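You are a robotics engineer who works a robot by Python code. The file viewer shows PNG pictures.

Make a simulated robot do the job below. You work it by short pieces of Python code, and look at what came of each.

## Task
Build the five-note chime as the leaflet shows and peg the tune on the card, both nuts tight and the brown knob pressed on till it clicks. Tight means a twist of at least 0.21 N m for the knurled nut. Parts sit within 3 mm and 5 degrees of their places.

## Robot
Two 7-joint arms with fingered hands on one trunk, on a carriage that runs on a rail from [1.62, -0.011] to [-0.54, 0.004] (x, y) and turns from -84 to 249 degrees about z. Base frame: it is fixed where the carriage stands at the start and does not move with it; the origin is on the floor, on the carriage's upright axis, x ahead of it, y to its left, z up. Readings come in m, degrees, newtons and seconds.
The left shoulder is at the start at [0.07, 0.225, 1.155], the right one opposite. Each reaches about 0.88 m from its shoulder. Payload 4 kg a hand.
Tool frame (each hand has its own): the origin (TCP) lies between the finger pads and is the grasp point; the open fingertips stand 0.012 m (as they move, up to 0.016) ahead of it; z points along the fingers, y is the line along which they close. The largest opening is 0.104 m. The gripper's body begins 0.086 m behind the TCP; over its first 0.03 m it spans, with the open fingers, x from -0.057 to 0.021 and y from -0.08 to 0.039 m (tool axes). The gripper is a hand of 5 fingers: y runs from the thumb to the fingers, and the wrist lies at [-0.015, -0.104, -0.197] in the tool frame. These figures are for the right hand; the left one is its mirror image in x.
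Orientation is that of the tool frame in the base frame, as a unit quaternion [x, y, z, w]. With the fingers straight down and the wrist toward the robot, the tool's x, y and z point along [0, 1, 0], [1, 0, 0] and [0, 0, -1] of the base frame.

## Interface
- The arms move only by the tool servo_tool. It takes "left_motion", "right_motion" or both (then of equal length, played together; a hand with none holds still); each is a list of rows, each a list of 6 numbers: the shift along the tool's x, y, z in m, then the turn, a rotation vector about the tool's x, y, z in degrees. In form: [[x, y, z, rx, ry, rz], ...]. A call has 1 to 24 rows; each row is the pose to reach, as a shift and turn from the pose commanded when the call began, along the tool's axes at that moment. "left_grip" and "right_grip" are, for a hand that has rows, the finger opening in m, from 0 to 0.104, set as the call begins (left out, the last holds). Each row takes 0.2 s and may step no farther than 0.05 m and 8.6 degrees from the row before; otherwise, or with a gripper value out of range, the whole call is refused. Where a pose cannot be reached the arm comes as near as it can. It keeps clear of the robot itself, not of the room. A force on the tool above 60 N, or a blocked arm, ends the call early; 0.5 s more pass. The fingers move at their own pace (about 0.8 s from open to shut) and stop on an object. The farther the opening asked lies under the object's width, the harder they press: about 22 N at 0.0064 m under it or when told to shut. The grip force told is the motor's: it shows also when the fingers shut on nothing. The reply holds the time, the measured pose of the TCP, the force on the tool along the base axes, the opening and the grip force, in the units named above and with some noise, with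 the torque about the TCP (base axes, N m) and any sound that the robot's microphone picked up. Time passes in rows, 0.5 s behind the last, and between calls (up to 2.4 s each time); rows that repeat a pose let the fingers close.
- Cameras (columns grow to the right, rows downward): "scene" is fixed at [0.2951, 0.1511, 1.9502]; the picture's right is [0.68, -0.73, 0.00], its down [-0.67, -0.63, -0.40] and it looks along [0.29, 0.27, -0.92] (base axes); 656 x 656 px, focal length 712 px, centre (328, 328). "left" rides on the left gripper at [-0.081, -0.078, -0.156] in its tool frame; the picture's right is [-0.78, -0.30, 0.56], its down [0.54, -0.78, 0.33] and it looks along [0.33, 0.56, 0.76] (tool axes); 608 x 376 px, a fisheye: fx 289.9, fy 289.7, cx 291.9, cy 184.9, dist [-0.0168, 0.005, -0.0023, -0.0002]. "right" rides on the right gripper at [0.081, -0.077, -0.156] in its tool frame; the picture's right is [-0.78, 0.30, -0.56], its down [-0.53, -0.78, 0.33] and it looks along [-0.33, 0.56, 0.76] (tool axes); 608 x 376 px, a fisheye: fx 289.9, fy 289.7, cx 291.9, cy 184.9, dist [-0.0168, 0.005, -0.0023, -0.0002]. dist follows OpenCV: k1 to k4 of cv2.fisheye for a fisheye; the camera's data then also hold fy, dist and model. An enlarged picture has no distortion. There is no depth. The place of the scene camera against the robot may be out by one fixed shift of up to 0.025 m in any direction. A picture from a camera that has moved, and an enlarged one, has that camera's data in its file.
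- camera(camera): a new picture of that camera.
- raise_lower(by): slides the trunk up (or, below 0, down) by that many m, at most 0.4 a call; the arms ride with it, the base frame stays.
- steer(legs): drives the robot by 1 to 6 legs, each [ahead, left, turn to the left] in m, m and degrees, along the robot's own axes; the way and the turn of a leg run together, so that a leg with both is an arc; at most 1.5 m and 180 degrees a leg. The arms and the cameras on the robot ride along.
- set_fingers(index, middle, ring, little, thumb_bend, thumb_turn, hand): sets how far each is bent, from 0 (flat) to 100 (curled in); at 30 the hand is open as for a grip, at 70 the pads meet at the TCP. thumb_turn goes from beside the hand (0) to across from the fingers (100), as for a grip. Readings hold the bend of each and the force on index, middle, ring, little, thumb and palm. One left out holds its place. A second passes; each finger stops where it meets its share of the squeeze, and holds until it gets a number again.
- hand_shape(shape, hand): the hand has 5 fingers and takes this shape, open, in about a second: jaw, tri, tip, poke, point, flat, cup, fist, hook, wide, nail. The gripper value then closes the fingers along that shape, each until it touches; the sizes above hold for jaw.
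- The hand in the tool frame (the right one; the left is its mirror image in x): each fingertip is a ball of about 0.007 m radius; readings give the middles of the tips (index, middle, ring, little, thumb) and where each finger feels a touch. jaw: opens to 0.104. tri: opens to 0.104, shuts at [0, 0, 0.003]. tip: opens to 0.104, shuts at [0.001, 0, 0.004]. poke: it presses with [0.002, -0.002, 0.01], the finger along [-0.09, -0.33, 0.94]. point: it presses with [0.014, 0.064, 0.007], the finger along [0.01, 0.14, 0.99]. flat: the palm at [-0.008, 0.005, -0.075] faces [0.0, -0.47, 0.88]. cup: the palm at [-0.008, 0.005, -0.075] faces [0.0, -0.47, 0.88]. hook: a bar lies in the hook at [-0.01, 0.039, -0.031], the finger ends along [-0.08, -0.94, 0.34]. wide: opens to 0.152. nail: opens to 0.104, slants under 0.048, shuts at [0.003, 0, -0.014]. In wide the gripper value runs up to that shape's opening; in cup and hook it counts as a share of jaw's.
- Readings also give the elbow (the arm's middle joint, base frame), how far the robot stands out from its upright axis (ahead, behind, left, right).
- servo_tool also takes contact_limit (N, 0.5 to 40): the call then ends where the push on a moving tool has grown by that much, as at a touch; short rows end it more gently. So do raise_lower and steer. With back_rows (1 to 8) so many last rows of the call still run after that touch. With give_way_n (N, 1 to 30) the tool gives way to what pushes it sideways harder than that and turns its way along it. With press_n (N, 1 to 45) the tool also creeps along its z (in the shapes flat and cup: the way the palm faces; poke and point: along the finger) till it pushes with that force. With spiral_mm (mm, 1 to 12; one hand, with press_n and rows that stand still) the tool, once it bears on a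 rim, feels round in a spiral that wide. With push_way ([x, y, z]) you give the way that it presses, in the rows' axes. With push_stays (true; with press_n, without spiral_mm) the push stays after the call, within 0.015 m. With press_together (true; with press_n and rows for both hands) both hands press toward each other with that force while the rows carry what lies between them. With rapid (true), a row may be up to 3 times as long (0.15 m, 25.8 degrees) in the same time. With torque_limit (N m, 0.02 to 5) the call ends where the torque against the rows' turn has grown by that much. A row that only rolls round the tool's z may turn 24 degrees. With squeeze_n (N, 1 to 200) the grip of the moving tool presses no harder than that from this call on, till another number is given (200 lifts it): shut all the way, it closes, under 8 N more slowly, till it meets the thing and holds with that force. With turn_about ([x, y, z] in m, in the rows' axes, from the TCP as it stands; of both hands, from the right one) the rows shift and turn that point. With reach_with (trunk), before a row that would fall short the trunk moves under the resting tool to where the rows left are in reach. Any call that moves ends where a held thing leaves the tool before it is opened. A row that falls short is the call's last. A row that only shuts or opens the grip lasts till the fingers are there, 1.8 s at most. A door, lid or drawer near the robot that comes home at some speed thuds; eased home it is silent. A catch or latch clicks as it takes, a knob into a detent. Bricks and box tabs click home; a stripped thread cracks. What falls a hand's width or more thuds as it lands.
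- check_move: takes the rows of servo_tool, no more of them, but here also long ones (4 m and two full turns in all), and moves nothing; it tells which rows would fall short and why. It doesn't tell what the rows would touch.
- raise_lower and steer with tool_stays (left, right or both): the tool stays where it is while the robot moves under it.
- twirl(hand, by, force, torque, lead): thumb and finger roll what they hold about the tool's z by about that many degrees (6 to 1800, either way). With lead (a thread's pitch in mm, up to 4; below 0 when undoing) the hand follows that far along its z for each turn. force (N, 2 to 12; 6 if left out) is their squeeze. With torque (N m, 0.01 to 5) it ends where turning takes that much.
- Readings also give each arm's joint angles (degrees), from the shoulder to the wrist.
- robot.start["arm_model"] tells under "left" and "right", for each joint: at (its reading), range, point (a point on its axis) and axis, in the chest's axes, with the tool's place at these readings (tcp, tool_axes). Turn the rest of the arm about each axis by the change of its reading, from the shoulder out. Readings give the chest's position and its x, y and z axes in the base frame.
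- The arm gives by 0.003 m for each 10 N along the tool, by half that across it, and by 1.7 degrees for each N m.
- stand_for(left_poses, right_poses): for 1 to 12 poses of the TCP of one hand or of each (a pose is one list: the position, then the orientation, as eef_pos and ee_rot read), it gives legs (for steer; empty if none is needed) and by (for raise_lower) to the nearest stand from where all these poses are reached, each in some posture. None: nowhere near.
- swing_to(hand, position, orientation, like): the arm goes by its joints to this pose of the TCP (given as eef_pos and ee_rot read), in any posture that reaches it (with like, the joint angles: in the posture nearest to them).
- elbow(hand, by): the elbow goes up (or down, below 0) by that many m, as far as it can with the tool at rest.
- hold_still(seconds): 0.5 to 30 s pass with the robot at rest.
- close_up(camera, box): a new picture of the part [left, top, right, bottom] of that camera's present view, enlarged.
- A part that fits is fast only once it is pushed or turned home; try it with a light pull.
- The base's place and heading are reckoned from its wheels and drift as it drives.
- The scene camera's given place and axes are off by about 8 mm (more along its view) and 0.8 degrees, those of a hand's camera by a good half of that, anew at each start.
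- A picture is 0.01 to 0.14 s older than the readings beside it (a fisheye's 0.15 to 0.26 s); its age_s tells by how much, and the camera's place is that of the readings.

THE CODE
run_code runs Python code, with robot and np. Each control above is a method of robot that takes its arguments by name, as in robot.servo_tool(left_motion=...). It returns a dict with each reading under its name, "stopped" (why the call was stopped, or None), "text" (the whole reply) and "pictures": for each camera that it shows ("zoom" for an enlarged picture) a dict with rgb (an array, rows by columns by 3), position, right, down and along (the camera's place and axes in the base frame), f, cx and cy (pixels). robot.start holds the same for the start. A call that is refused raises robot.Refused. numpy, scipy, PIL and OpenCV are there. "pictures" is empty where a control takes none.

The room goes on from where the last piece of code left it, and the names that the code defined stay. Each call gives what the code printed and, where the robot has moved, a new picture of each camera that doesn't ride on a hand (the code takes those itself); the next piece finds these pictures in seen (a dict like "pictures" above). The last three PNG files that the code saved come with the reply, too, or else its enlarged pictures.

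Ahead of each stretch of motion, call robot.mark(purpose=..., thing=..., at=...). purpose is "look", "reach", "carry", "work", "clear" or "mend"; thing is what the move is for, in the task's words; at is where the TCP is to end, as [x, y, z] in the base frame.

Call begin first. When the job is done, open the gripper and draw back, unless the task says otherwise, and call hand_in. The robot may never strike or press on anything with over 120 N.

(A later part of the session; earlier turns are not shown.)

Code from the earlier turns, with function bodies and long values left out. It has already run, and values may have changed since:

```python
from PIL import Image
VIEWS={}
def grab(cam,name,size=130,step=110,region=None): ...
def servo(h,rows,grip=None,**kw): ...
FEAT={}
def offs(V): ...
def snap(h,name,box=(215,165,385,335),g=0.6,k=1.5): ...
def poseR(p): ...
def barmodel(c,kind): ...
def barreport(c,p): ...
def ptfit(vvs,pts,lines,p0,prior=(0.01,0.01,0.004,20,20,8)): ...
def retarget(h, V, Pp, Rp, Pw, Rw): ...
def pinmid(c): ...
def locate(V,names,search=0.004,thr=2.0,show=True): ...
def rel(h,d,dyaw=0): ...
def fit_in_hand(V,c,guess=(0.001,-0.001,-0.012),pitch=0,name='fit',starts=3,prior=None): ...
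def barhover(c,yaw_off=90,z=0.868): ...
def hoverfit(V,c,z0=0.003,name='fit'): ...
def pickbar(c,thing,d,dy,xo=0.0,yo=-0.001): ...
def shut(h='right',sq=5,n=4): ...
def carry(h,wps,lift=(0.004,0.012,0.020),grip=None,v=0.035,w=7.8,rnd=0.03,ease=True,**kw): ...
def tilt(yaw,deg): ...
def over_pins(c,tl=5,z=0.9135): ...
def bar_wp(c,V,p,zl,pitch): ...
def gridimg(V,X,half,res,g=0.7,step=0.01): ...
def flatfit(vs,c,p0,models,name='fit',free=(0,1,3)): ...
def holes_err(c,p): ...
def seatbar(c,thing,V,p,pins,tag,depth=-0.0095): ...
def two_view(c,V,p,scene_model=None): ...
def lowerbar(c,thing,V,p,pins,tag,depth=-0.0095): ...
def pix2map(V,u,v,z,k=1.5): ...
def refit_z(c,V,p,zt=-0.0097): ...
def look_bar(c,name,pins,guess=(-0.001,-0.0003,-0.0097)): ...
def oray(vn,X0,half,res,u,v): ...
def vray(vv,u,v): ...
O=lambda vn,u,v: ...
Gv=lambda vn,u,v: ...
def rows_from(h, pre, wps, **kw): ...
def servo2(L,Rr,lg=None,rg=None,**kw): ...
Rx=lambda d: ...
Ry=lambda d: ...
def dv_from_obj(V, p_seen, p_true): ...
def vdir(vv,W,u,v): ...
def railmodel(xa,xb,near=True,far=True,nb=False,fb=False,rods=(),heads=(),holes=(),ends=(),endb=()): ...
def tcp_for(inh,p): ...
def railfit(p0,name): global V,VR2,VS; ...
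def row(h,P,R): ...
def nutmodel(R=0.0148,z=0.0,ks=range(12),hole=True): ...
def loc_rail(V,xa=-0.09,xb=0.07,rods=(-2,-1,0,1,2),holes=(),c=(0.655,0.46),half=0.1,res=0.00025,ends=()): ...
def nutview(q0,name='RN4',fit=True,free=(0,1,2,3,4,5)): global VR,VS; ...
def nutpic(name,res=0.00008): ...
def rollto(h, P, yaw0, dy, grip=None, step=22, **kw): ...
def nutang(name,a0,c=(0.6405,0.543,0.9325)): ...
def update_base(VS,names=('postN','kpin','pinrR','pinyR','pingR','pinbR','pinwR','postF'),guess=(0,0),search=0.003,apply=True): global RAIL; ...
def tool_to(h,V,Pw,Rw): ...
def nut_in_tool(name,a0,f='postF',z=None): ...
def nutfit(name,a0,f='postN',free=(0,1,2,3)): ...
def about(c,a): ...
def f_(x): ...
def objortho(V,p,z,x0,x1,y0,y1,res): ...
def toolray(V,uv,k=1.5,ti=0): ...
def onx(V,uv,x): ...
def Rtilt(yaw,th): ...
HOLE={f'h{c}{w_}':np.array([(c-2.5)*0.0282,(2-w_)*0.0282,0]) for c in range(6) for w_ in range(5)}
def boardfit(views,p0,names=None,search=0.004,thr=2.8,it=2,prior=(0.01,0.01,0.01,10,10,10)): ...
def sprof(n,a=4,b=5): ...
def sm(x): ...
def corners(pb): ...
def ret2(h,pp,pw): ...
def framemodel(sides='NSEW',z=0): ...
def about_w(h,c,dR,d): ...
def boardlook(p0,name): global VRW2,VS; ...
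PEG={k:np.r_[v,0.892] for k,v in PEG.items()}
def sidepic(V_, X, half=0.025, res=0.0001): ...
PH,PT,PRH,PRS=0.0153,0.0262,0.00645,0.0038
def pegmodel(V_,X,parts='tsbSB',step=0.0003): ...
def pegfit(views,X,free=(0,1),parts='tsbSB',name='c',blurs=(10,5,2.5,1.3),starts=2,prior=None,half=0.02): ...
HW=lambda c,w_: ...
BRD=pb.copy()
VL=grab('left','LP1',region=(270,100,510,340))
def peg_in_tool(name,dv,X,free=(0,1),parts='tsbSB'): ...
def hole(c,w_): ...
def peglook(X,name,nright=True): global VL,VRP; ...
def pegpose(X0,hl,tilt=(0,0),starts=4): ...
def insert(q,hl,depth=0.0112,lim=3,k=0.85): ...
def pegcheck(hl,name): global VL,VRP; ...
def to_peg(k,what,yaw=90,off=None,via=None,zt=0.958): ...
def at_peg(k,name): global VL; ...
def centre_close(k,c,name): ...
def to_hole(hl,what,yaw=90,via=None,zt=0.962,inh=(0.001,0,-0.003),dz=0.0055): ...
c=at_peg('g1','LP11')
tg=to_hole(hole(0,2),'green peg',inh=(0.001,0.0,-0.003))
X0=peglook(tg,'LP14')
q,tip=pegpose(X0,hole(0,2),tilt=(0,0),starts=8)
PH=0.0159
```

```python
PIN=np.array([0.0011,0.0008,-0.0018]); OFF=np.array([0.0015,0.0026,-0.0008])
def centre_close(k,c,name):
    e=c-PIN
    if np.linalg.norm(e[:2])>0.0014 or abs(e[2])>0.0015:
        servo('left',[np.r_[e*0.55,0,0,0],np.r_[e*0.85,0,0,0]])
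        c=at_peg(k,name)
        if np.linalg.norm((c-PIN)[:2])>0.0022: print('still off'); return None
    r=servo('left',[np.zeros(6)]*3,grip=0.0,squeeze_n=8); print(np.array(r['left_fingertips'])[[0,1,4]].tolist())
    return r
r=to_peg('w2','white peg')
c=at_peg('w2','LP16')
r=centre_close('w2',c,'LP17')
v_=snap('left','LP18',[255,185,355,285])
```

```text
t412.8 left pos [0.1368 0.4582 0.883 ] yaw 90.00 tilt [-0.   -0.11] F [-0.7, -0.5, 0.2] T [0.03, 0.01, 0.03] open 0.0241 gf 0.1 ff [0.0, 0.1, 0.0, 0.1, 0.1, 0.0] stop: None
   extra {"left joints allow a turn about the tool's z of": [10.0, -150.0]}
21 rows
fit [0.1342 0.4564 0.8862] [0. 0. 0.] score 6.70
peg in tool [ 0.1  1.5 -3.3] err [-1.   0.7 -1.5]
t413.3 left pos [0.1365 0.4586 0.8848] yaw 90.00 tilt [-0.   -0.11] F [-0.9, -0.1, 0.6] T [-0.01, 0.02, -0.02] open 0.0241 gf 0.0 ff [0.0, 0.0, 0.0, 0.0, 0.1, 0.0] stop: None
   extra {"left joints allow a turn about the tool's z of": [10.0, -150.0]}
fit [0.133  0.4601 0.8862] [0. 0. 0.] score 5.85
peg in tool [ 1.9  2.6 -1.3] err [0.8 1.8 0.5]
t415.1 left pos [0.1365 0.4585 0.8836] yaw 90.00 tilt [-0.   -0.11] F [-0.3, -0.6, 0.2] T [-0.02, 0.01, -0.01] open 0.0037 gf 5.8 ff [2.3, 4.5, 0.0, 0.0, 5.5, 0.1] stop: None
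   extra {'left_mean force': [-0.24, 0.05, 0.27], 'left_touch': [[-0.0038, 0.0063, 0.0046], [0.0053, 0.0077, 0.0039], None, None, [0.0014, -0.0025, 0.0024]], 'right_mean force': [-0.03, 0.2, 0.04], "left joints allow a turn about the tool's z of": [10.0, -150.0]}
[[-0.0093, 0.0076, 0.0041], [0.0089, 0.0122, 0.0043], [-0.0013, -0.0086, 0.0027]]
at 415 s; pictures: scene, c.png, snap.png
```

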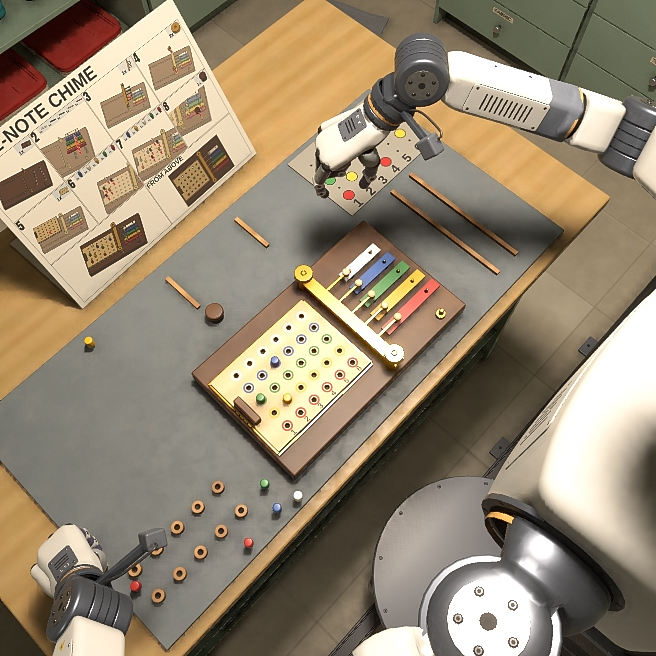

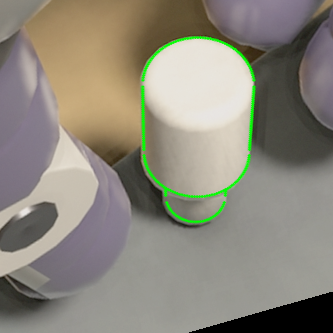

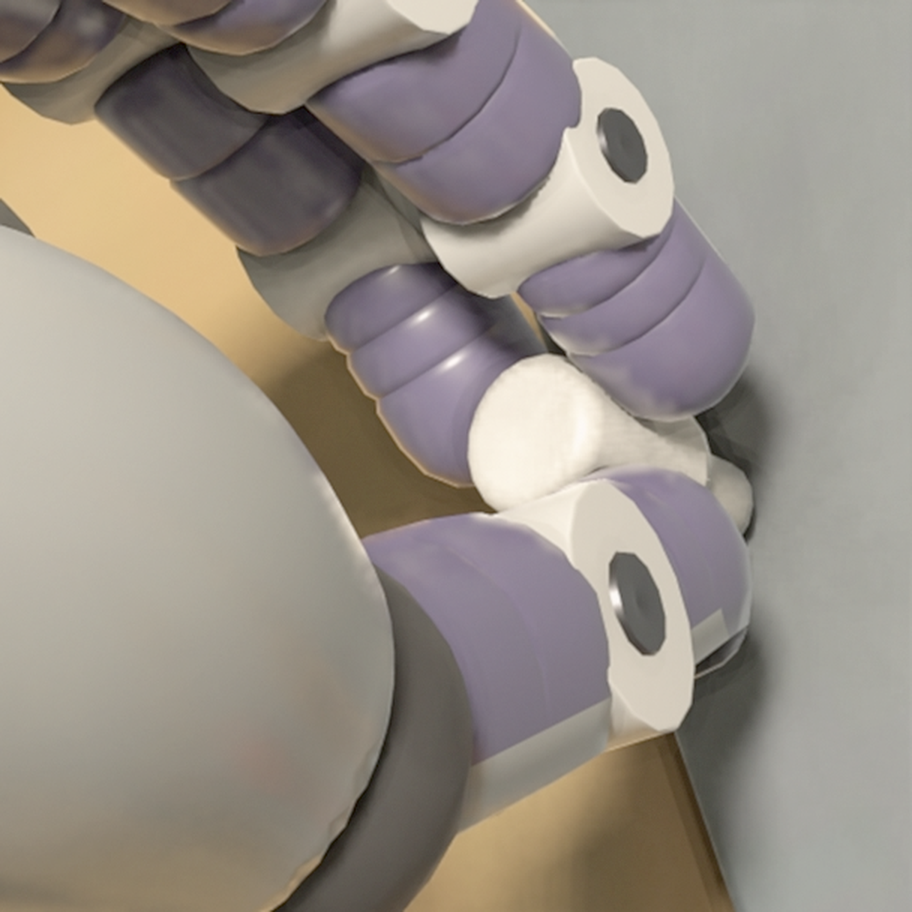

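```python
VS=grab('scene','S23',size=110,step=100,region=(80,530,190,640)); VS['dv']=VIEWS['S6']['dv']
q=pegfit([VS],np.r_[PEG['r2'][:2],0.8862],parts='tsb',half=0.02,blurs=(25,12,5,2.5,1.3),starts=6,name='d'); PEG['r2']=q[:3]
tg=to_hole(hole(1,0),'white peg',inh=(0.001,0.0,-0.003))
X0=peglook(tg,'LP19')
q,tip=pegpose(X0+[-0.001,0.003,0],hole(1,0),tilt=(-2,-4),starts=8)
```

```text
S23 1 tiles 2.1s [0.2951 0.1511 1.9502]
fit [0.1492 0.3846 0.8862] [0. 0. 0.] score 5.90
t419.5 left pos [0.4872 0.5015 0.9312] yaw 90.00 tilt [-0.   -0.11] F [-0.3, -0.4, -0.6] T [0.04, 0.01, -0.02] open 0.0025 gf 6.4 ff [3.0, 7.3, 0.0, 0.0, 7.1, 0.0] stop: None
   extra {'left_touch': [[-0.0046, 0.0051, 0.0044], [0.0061, 0.0067, 0.0041], None, None, [0.0016, -0.004, 0.0037]], "left joints allow a turn about the tool's z of": [60.0, -110.0]}
20 rows [[-0.0094, 0.0058, 0.004], [0.0096, 0.0109, 0.0035], [-0.0003, -0.0088, 0.0027]]
LP19 4 tiles 7.8s [0.569  0.4241 1.0855]
locate {'h01': 0.11, 'h11': 0.03, 'h12': 0.02, 'h22': 0.05, 'h31': 0.06, 'h32': 0.05, 'h41': 0.06, 'h42': 0.06, 'h51': 0.05} dv [-1.1 -0.2 -0.1] [-0.03 -0.09  0.22]
RP 2 tiles 4.3s [0.7867 0.4505 1.1753]
locate {'h01': 0.05, 'h04': 0.08, 'h11': 0.01, 'h12': 0.02, 'h14': 0.02, 'h21': 0.03, 'h22': 0.02, 'h24': 0.04, 'h31': 0.02, 'h32': 0.02, 'h34': 0.04, 'h41': 0.03, 'h42': 0.06, 'h44': 0.02, 'h51': 0.03, 'h52': 0.02, 'h54': 0.06} dv [-0.7  1.   0.4] [-0.01 -0.16 -0.02]
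fit [0.4827 0.5046 0.9326] [ 0.   -4.42 -5.98] score 3.19
fit [0.4827 0.5046 0.9325] [ 0.   -4.4  -5.99] score 3.19
tip - hole [-0.   1.7  4.7] top in tool [ 3.5  3.6 -1.6]
at 420 s; pictures: scene, d.png, c.png
```

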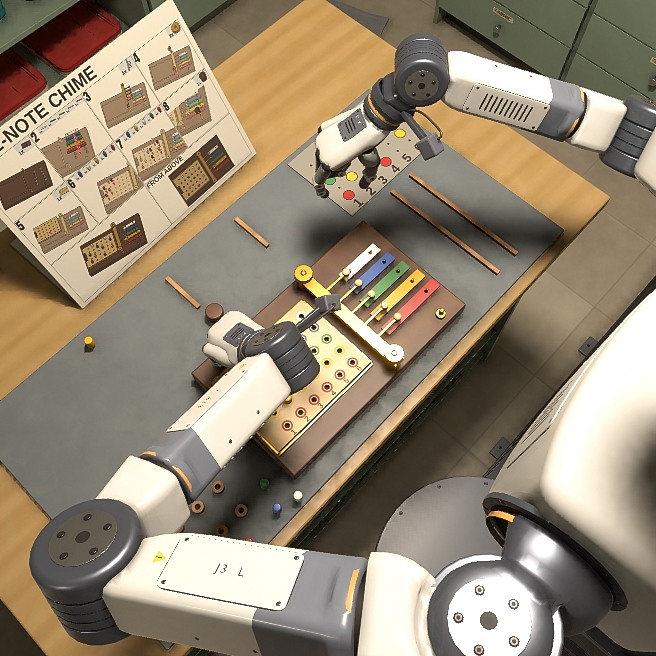

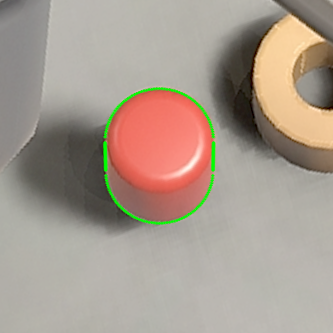

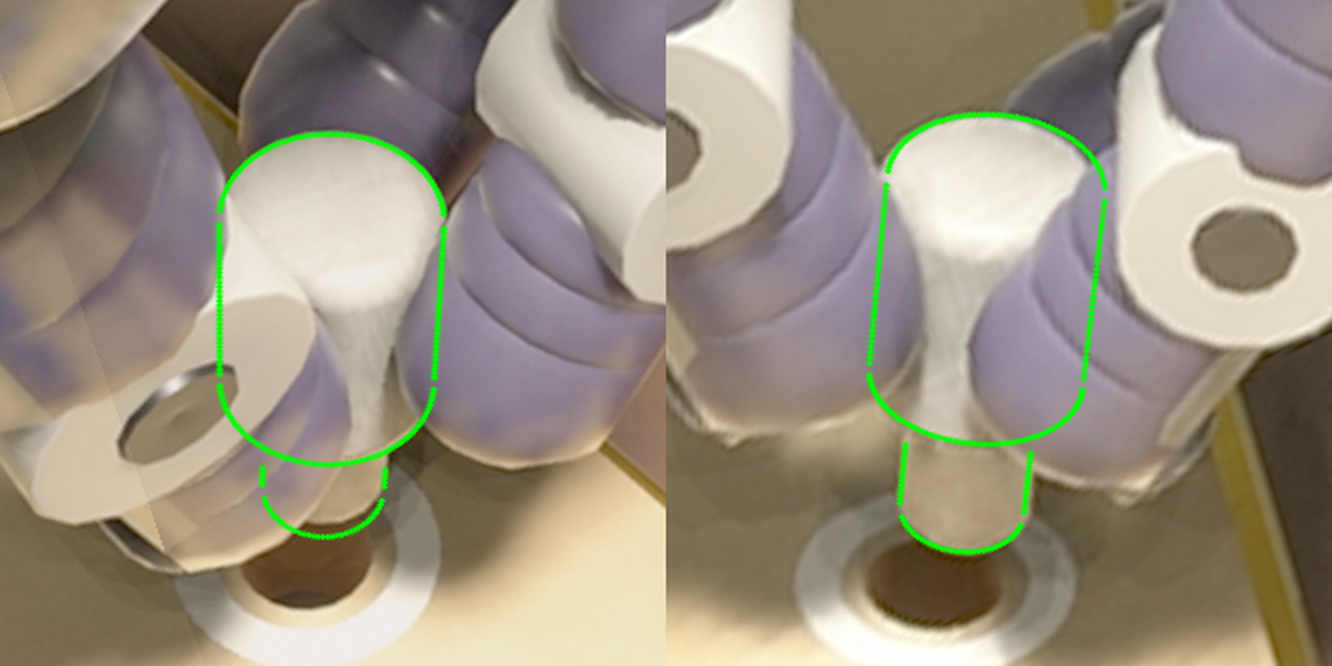

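```python
best=None
for dz,dr,dp in ((0.0008,1,0),(0.0005,1.5,1),(0.001,1,2)):
    q1=q.copy(); q1[2]+=dz; q1[5]+=dr; q1[4]+=dp; q1[0]+=dz*0.7
    q1=pegfit([VL,VRP],q1,free=(0,1,2,4,5),blurs=(1.8,1.2),starts=1)
    print(np.round((q1[:3]+poseR(q1)@np.array([0,0,-PT])-hole(1,0))*1000,1))
Image.open('c.png').resize((1332,666),Image.LANCZOS).save('c.png')
```

```text
fit [0.4827 0.5046 0.9325] [ 0.   -4.39 -5.99] score 3.22
[-0.   1.7  4.7]
fit [0.4827 0.5046 0.9326] [ 0.   -4.4  -6.04] score 3.22
[-0.   1.7  4.7]
fit [0.4827 0.5046 0.9325] [ 0.   -4.36 -6.03] score 3.22
[-0.   1.7  4.7]
at 420 s; pictures: c.png
```

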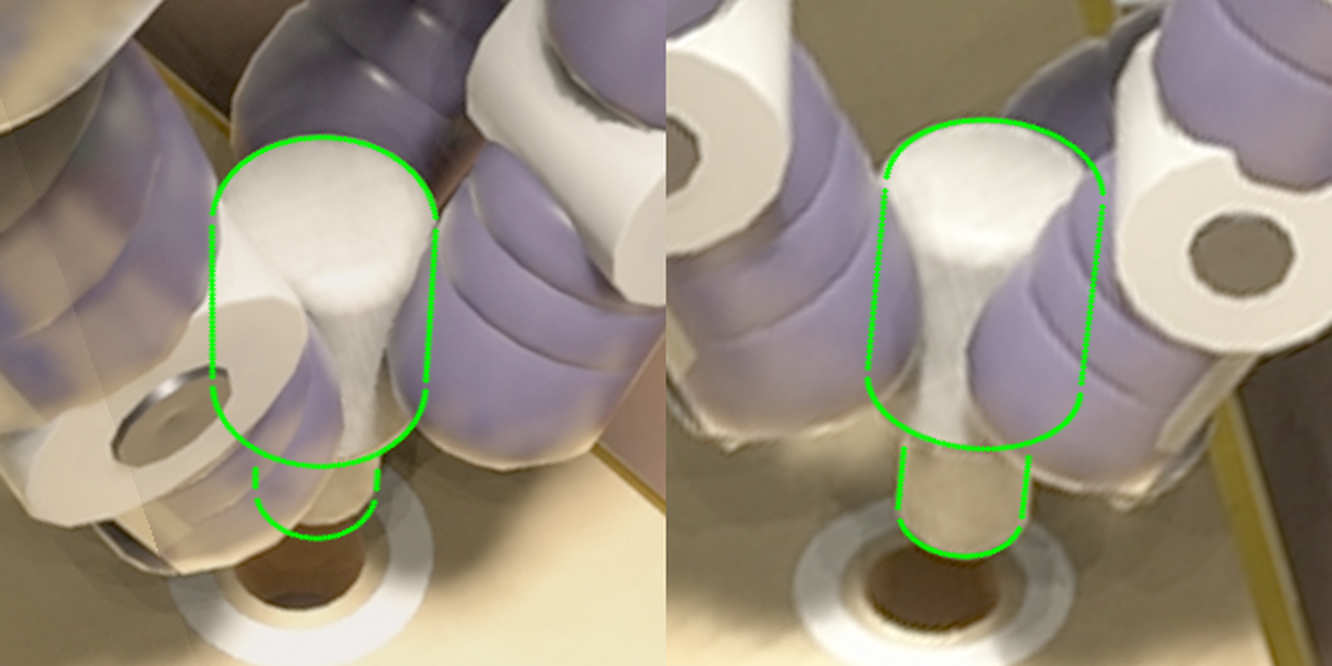

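```python
q2=q.copy(); q2[:3]+=[-0.0004,0.0005,-0.0003]
r=insert(q2,hole(1,0),depth=0.0107)
pegcheck(hole(1,0),'LP20')
```

```text
t421.6 left pos [0.4885 0.4965 0.9146] yaw 89.83 tilt [5.17 3.78] F [-0.3, 0.6, 1.2] T [0.01, 0.01, 0.0] open 0.0043 gf 7.8 ff [3.4, 8.2, 0.0, 0.1, 8.4, 0.0] stop: None
   extra {'left_touch': [[-0.0038, 0.0047, 0.0027], [0.0062, 0.0075, 0.0041], None, None, [0.0008, -0.005, 0.0039]], "left joints allow a turn about the tool's z of": [70.0, -100.0]}
went down 16.6 of 15.3
LP20 4 tiles 7.0s [0.5796 0.4065 1.055 ]
locate {'h01': 0.08, 'h11': 0.02, 'h12': 0.01, 'h22': 0.05, 'h31': 0.05, 'h32': 0.06, 'h41': 0.06, 'h42': 0.05, 'h51': 0.02} dv [-1.  -0.4  1.7] [-0.01 -0.04  0.01]
RP 2 tiles 4.2s [0.7866 0.4506 1.1754]
locate {'h04': 0.08, 'h12': 0.03, 'h14': 0.01, 'h21': 0.03, 'h22': 0.02, 'h24': 0.04, 'h31': 0.02, 'h32': 0.02, 'h34': 0.05, 'h41': 0.05, 'h42': 0.06, 'h44': 0.04, 'h51': 0.03, 'h52': 0.02, 'h54': 0.06} dv [-0.5  0.5  0.3] [-0.02 -0.13 -0.24]
fit [0.4847 0.4991 0.9188] [0. 0. 0.] score 5.35
top - seated [ 0.  -1.1  1. ]
at 422 s; pictures: scene, c.png
```

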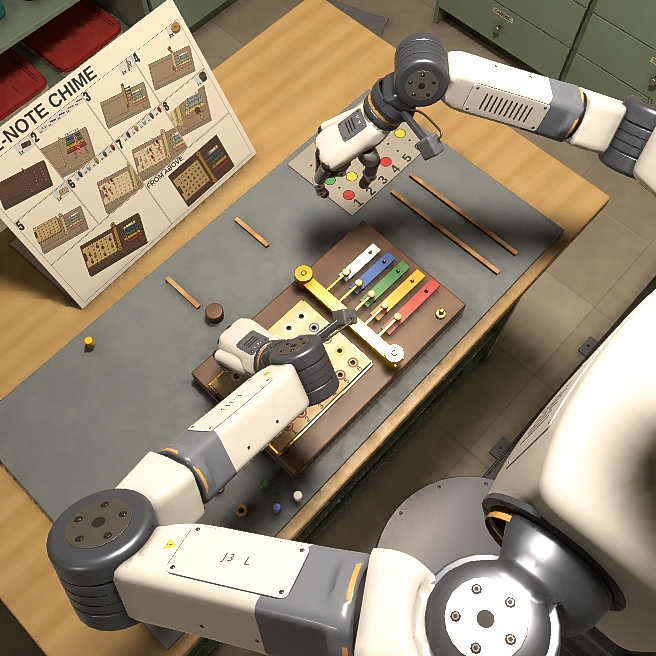

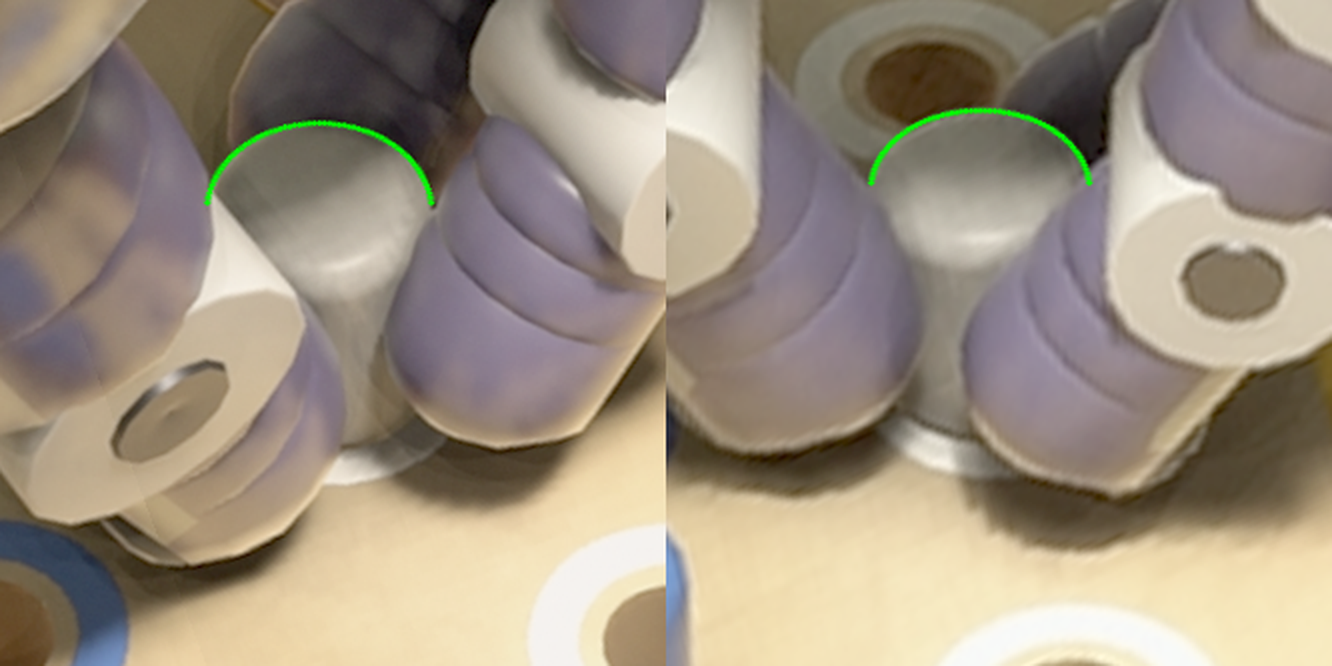

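```python
def centre_close(k,c,name):
    e=c-PIN
    if np.linalg.norm(e[:2])>0.0018 or abs(e[2])>0.0022:
        servo('left',[np.r_[e*0.55,0,0,0],np.r_[e*0.85,0,0,0]])
        c=at_peg(k,name)
        if np.linalg.norm((c-PIN)[:2])>0.0025: print('still off'); return None
    r=servo('left',[np.zeros(6)]*3,grip=0.0,squeeze_n=8); print(np.array(r['left_fingertips'])[[0,1,4]].tolist())
    return r
PIN=np.array([0.0013,0.0014,-0.002])
r=to_peg('r1','red peg')
c=at_peg('r1','LP21')
r=centre_close('r1',c,'LP22')
v_=snap('left','LP23',[255,185,355,285])
```

```text
t426.4 left pos [0.3001 0.3143 0.8816] yaw 90.00 tilt [ 0.11 -0.11] F [0.8, 0.1, 0.2] T [0.0, -0.01, -0.01] open 0.0238 gf 0.0 ff [0.1, 0.1, 0.1, 0.1, 0.0, 0.0] stop: None
   extra {"left joints allow a turn about the tool's z of": [50.0, -100.0]}
19 rows
fit [0.296  0.3147 0.8862] [0. 0. 0.] score 4.62
peg in tool [ 2.5  2.6 -2.7] err [ 1.2  1.2 -0.7]
t428.2 left pos [0.3002 0.3141 0.8817] yaw 89.89 tilt [ 0.11 -0.11] F [0.3, 0.2, 0.5] T [0.01, -0.01, -0.01] open 0.0033 gf 6.1 ff [2.4, 4.1, 0.0, 0.0, 5.7, 0.0] stop: None
   extra {'left_mean force': [-0.1, 0.04, 0.15], 'left_touch': [[-0.0042, 0.0047, 0.0038], [0.0075, 0.0066, 0.0054], None, None, [-0.0001, -0.0042, 0.0027]], 'right_mean force': [-0.04, -0.12, 0.09], "left joints allow a turn about the tool's z of": [50.0, -100.0]}
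[[-0.0096, 0.008, 0.0043], [0.009, 0.01, 0.0045], [-0.0011, -0.0104, 0.0028]]
at 428 s; pictures: scene, c.png, snap.png
```

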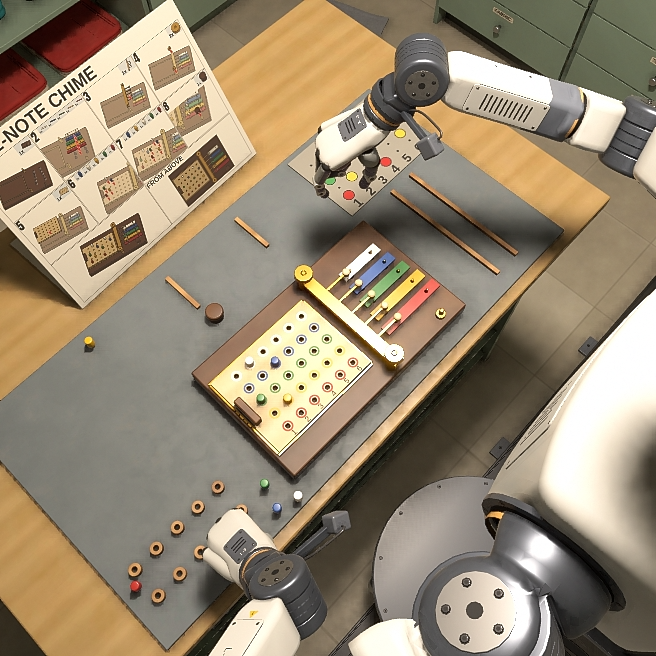

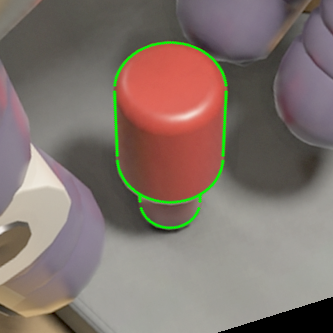

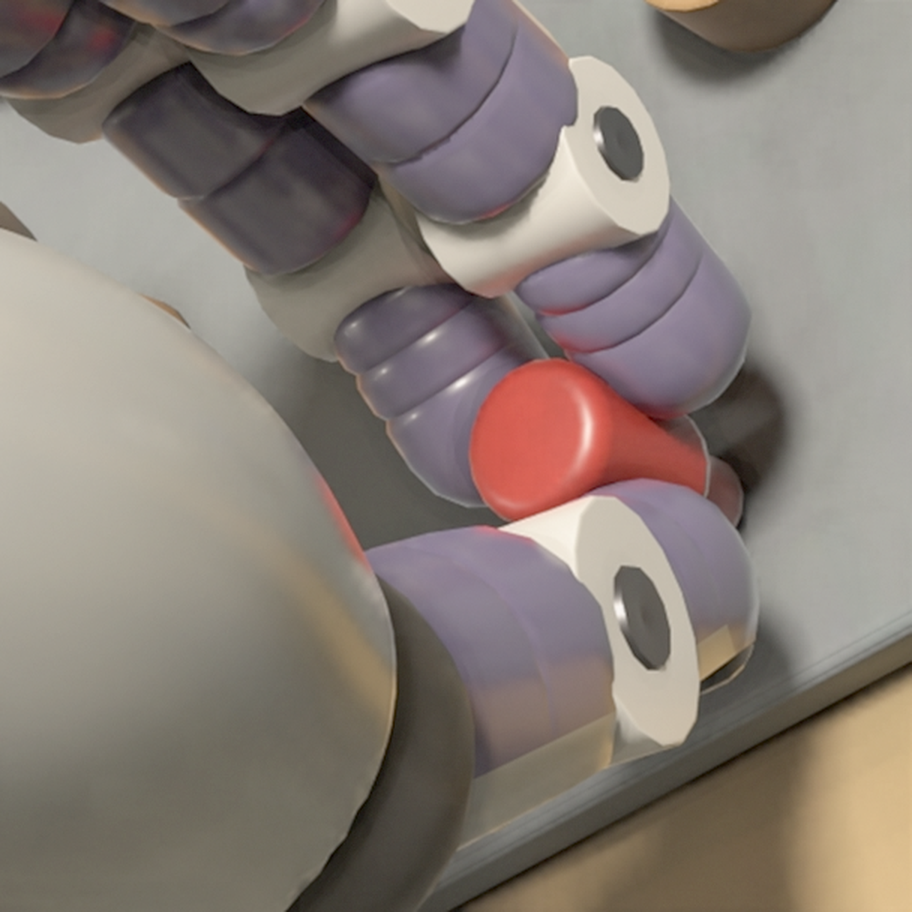

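```python
tg=to_hole(hole(0,4),'red peg',yaw=94,inh=(0.0018,0.0015,-0.003))
X0=peglook(tg,'LP24')
q,tip=pegpose(X0+[-0.002,0.002,0],hole(0,4),tilt=(0,0),starts=8)
```

```text
t431.5 left pos [0.4563 0.3868 0.9301] yaw 93.78 tilt [ 0.12 -0.11] F [0.1, -0.1, -0.3] T [0.03, 0.03, 0.01] open 0.0032 gf 5.6 ff [2.3, 4.5, 0.0, 0.0, 5.5, 0.1] stop: None
   extra {'left_touch': [[-0.0037, 0.0055, 0.0042], [0.0065, 0.0064, 0.0043], None, None, [0.0007, -0.0046, 0.0028]], "left joints allow a turn about the tool's z of": [70.0, -70.0]}
15 rows [[-0.0085, 0.0073, 0.0047], [0.009, 0.01, 0.0045], [0.0001, -0.0099, 0.0023]]
LP24 4 tiles 8.4s [0.5429 0.3135 1.0847]
locate {'h01': 0.09, 'h12': 0.02, 'h14': 0.04, 'h22': 0.04, 'h24': 0.04, 'h34': 0.03, 'h44': 0.1} dv [-0.9  0.1  0.7] [-0.08 -0.06  0.03]
RP 2 tiles 5.3s [0.7867 0.4506 1.1753]
locate {'h01': 0.05, 'h04': 0.08, 'h11': 0.02, 'h12': 0.02, 'h14': 0.01, 'h21': 0.03, 'h22': 0.02, 'h24': 0.03, 'h31': 0.01, 'h32': 0.02, 'h34': 0.05, 'h41': 0.05, 'h42': 0.06, 'h44': 0.04, 'h51': 0.03, 'h52': 0.02, 'h54': 0.06} dv [-0.8  0.5  0.4] [-0.03 -0.16 -0.25]
fit [0.4539 0.387  0.9351] [ 0.    0.04 -2.53] score 2.75
fit [0.454  0.3869 0.9351] [ 0.    0.06 -2.44] score 2.75
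tip - hole [-0.4 -2.1  7.1] top in tool [ 1.7  1.8 -4.3]
at 432 s; pictures: scene, c.png
```

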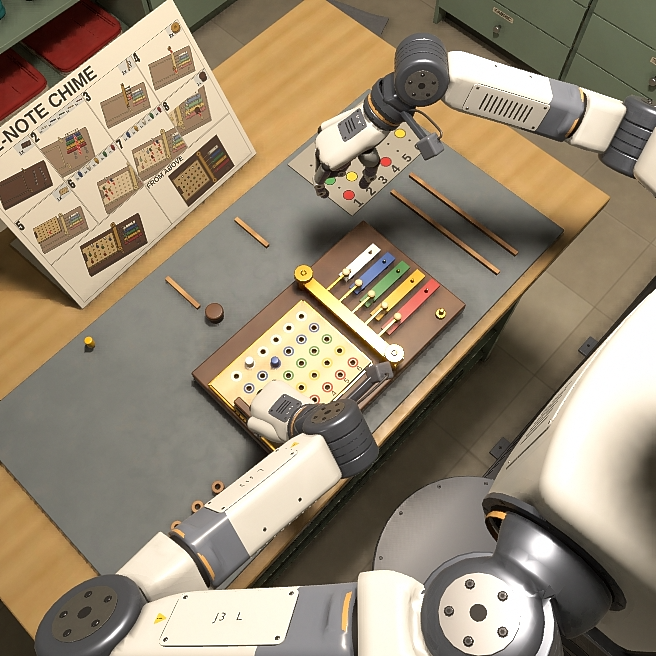

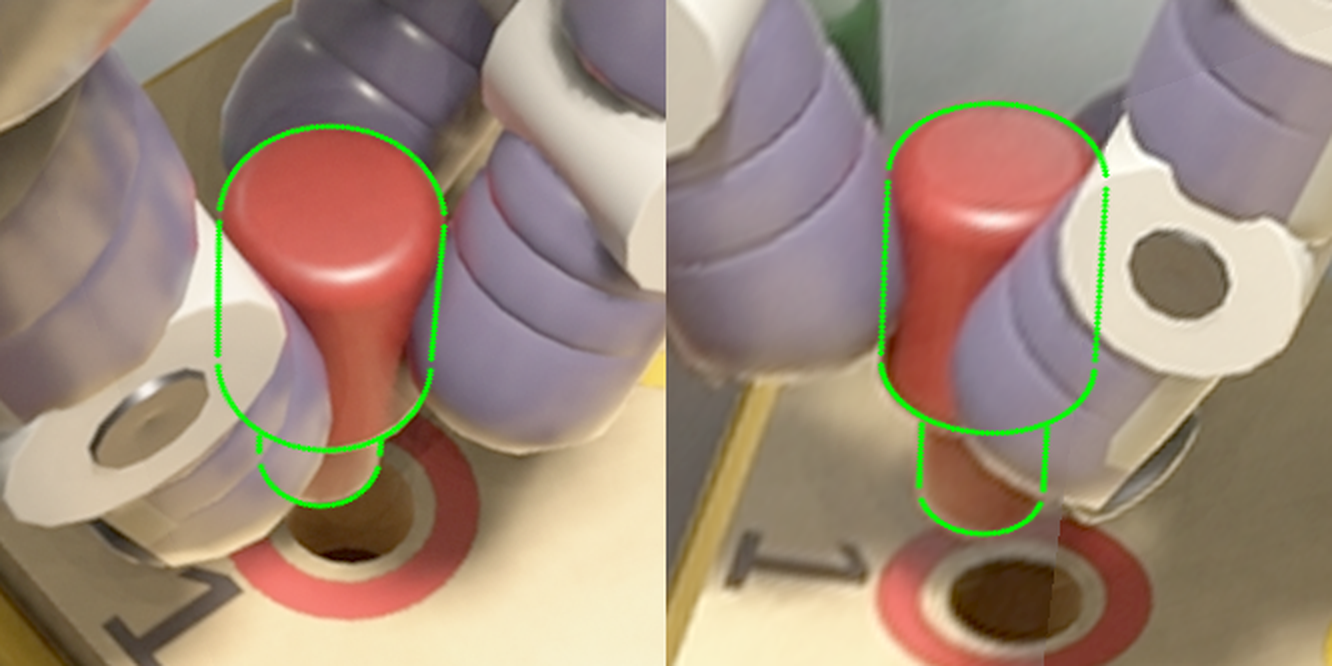

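```python
r=insert(q,hole(0,4),depth=0.0107)
pegcheck(hole(0,4),'LP25')
```

```text
t434.0 left pos [0.457  0.3898 0.9135] yaw 93.90 tilt [ 2.07 -0.04] F [-0.6, 0.5, -0.5] T [0.0, 0.04, 0.02] open 0.0043 gf 6.4 ff [3.2, 6.7, 0.0, 0.0, 7.0, 0.1] stop: stopped in row 9 (left hand): the force on the tool changed by as much as was asked; the commanded pose now lies on the row's line, as far along as the tool got
   extra {'left_touch': [[-0.0046, 0.0042, 0.0032], [0.0052, 0.0062, 0.0047], None, None, [-0.0001, -0.006, 0.0027]], "left joints allow a turn about the tool's z of": [80.0, -70.0], 'stopped in row 9 (left hand)': "the force on the tool changed by as much as was asked; the commanded pose now lies on the row's line, as far along as the tool got"}
went down 16.6 of 18.0
LP25 4 tiles 7.8s [0.5439 0.3107 1.065 ]
locate {'h01': 0.06, 'h12': 0.03, 'h14': 0.03, 'h24': 0.03, 'h34': 0.03, 'h44': 0.08} dv [-0.7 -0.5  0.4] [-0.11 -0.07  0.07]
RP 2 tiles 4.9s [0.7864 0.4506 1.1753]
locate {'h01': 0.07, 'h11': 0.01, 'h12': 0.03, 'h14': 0.02, 'h21': 0.04, 'h22': 0.02, 'h24': 0.02, 'h31': 0.03, 'h32': 0.01, 'h34': 0.04, 'h41': 0.04, 'h42': 0.05, 'h44': 0.03, 'h51': 0.04, 'h52': 0.03, 'h54': 0.04} dv [-0.4  0.5  0.3] [-0.03 -0.12 -0.24]
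fit [0.455  0.3884 0.9183] [0. 0. 0.] score 3.99
top - seated [0.7 0.4 0.7]
at 434 s; pictures: scene, c.png
```

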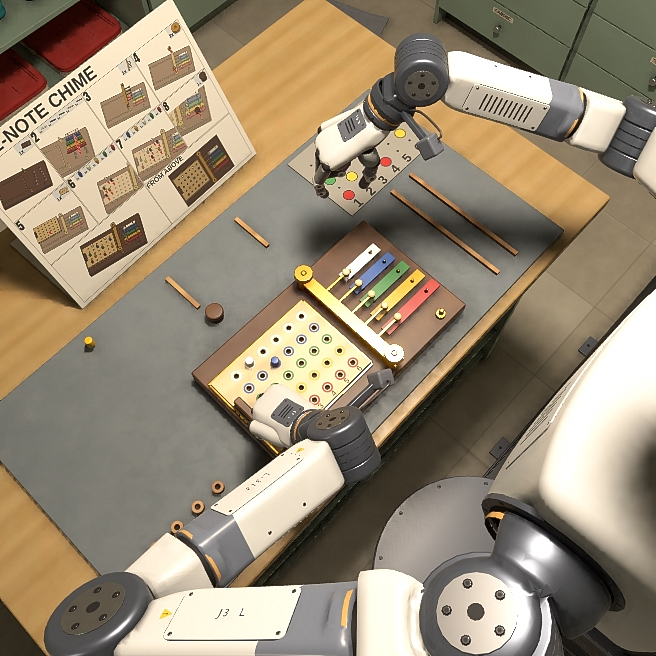

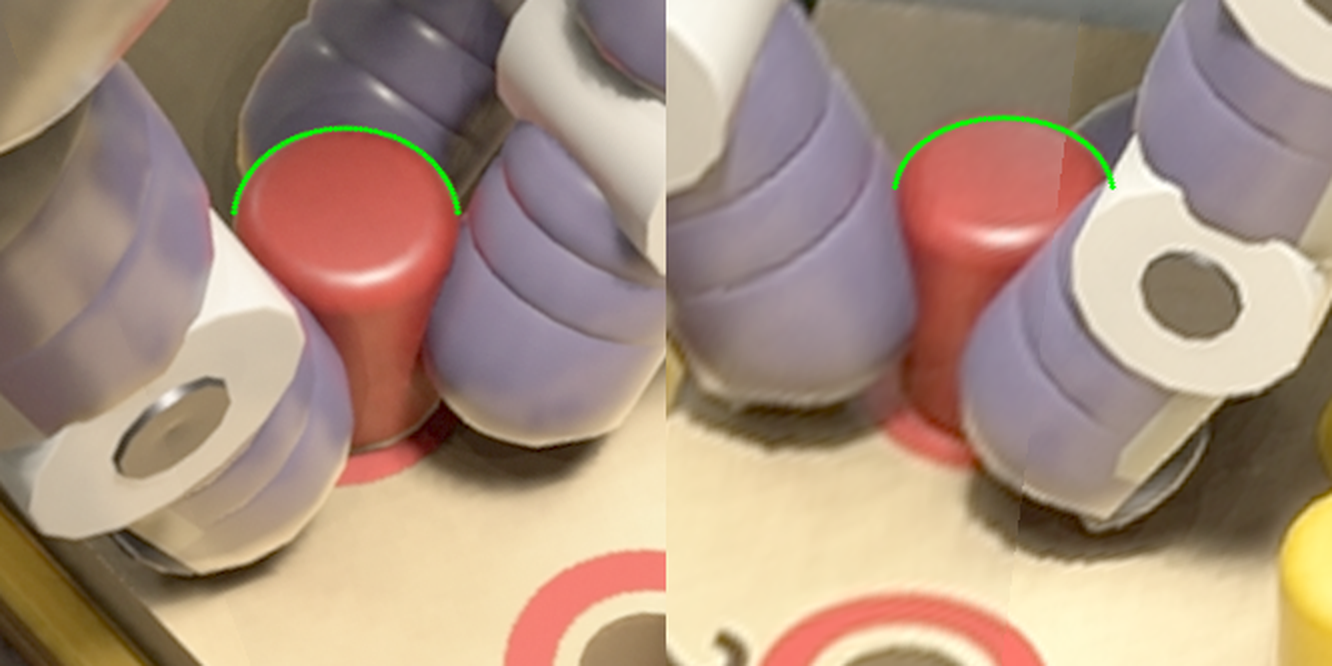

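```python
OFF=np.array([0.0008,0.0030,-0.0004])
r=to_peg('g2','green peg')
c=at_peg('g2','LP26')
def boardcheck(holes,name):
    global VS,VRP,BRD
    VS=grab('scene',name,size=110,step=100,region=(210,290,390,460)); VS['dv']=VIEWS['S6']['dv']
    VRP=grab('right','RW10',region=(0,0,240,310)); locate(VRP,['postN','postF','pinrR','pinyR','pingR','pinbR','pinwR','pinwL'],thr=2.3,show=False)
    free=[f for f in HOLE if f not in holes]
    BRD=boardfit([VRP,VS],BRD,names=free,search=0.003,it=2,thr=3.2); corners(BRD)
    for f in HOLE: FEAT[f]=poseR(BRD)@HOLE[f]+BRD[:3]
    ims=[]
    for f in holes:
        q=pegfit([VS,VRP],FEAT[f]+[0,0,PH],free=(0,1,2),parts='tsb',blurs=(5,2.5,1.3),half=0.016); print(f,np.round((q[:3]-FEAT[f]-[0,0,PH])*1000,1)); ims.append(np.array(Image.open('c.png')))
    while len(ims)%3: ims.append(ims[0]*0)
    Image.fromarray(np.vstack([np.hstack(ims[i:i+3]) for i in range(0,len(ims),3)])).save('d.png')
boardcheck(['h21','h13','h02','h10','h04'],'S24')
```

```text
t437.7 left pos [0.3739 0.3547 0.8844] yaw 90.23 tilt [0.23 0.12] F [-0.5, 0.3, 0.2] T [0.0, 0.0, 0.0] open 0.0255 gf 0.1 ff [0.0, 0.1, 0.1, 0.1, 0.1, 0.0] stop: None
   extra {"left joints allow a turn about the tool's z of": [60.0, -90.0]}
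14 rows
fit [0.3716 0.3584 0.8862] [0. 0. 0.] score 4.46
peg in tool [ 1.1  2.5 -2.2] err [-0.2  1.1 -0.2]
S24 4 tiles 4.9s [0.2951 0.1511 1.9502]
RW10 6 tiles 9.7s [0.7867 0.4507 1.1753]
locate {'postN': 0.1, 'postF': 0.09, 'pinrR': 0.06, 'pinyR': 0.18, 'pingR': 0.13, 'pinbR': 0.73, 'pinwR': 0.03, 'pinwL': 0.13} dv [-1.   0.4 -0.6] [ 0.05 -0.09 -0.04]
board [0.526  0.4425 0.9019] [-0.86 -0.19 -0.  ] 30 res [0.12 0.22]
(-0.1068, -0.0755) [ 0.1 -0.1 -0.6]
(-0.1068, 0.0755) [-0.4 -0.1 -0.6]
(0.0902, -0.0755) [0.1 0.5 0. ]
(0.0902, 0.0755) [-0.4  0.5  0. ]
fit [0.5122 0.4707 0.9174] [0. 0. 0.] score 5.47
h21 [-0.2 -0.2 -0.4]
fit [0.4831 0.4149 0.9174] [0. 0. 0.] score 5.61
h13 [-0.3 -0.  -0.3]
fit [0.4554 0.4439 0.9174] [0. 0. 0.] score 6.05
h02 [-0.1  0.3 -0.2]
fit [0.4849 0.4992 0.9173] [0. 0. 0.] score 4.27
h10 [ 0.3 -0.3 -0.4]
fit [0.455  0.3872 0.9172] [0. 0. 0.] score 5.86
h04 [ 0.2  0.1 -0.4]
at 438 s; pictures: scene, sh.png, c.png, d.png
```

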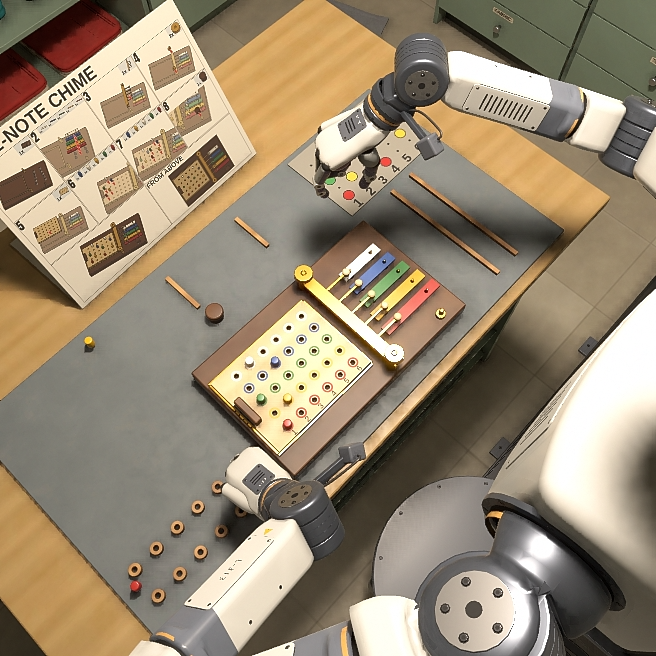

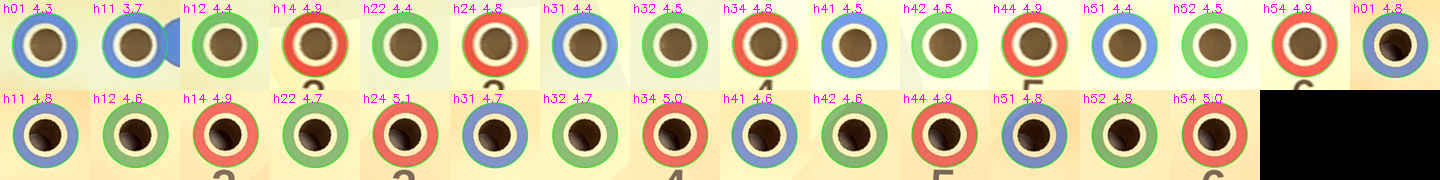

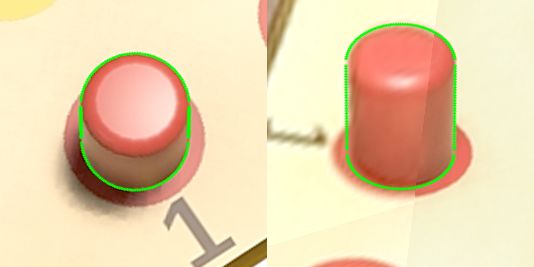

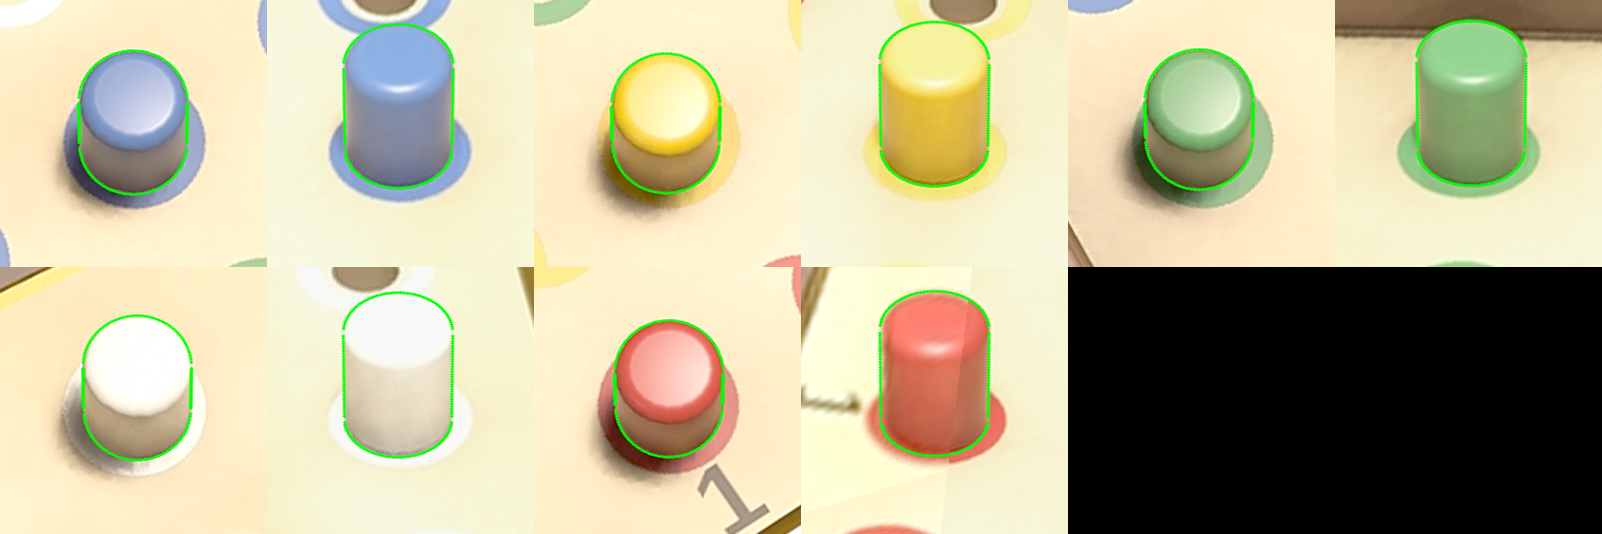

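```python
RINGS=[f for f in HOLE if f[2] in '124' and f not in ('h21','h02','h04')]
r=centre_close('g2',c,'LP27')
tg=to_hole(hole(3,2),'green peg',inh=(0.0015,0.0008,-0.003))
X0=peglook(tg,'LP28')
q,tip=pegpose(X0+[-0.002,0.002,0],hole(3,2),tilt=(-2,-2),starts=8)
```

```text
t439.5 left pos [0.3739 0.3543 0.8847] yaw 90.23 tilt [0.23 0.  ] F [0.3, 0.6, -0.6] T [0.03, 0.02, -0.01] open 0.0043 gf 5.6 ff [2.4, 3.5, 0.1, 0.0, 5.2, 0.0] stop: None
   extra {'left_mean force': [-0.1, 0.03, 0.14], 'left_touch': [[-0.0055, 0.003, 0.0048], [0.005, 0.0044, 0.0053], None, None, [0.0003, -0.0075, 0.0029]], 'right_mean force': [-0.07, 0.22, 0.1], "left joints allow a turn about the tool's z of": [60.0, -90.0]}
[[-0.008, 0.0076, 0.0039], [0.0086, 0.0081, 0.0038], [-0.0001, -0.0123, 0.0032]]
t442.8 left pos [0.5435 0.4406 0.9287] yaw 90.23 tilt [0.11 0.11] F [-1.1, 0.2, 0.9] T [0.01, 0.0, -0.02] open 0.0048 gf 5.7 ff [2.3, 4.1, 0.0, 0.0, 5.1, 0.0] stop: None
   extra {'left_touch': [[-0.0052, 0.0028, 0.0035], [0.0057, 0.0038, 0.0047], None, None, [0.0009, -0.0068, 0.0025]], "left joints allow a turn about the tool's z of": [80.0, -90.0]}
15 rows [[-0.0087, 0.0063, 0.0047], [0.0086, 0.0081, 0.0038], [-0.0001, -0.0123, 0.0032]]
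LP28 4 tiles 7.9s [0.6261 0.3641 1.0845]
locate {'h34': 0.04, 'h41': 0.03, 'h42': 0.04, 'h44': 0.06, 'h51': 0.07, 'h52': 0.05, 'h54': 0.01} dv [-0.2 -0.4 -0.1] [ 0.01 -0.02  0.18]
RP 2 tiles 5.4s [0.7867 0.4505 1.1753]
locate {'h12': 0.05, 'h24': 0.02, 'h31': 0.01, 'h34': 0.02, 'h41': 0.04, 'h42': 0.05, 'h44': 0.03, 'h51': 0.05, 'h52': 0.04, 'h54': 0.07} dv [-0.4  1.1  0.1] [-0.01 -0.11 -0.03]
fit [0.5425 0.4402 0.9328] [ 0.   -0.47  0.54] score 3.50
fit [0.5424 0.4402 0.9328] [ 0.   -0.48  0.48] score 3.50
tip - hole [ 2.5 -1.8  4.6] top in tool [ 1.2 -0.5 -2.6]
at 443 s; pictures: scene, c.png
```

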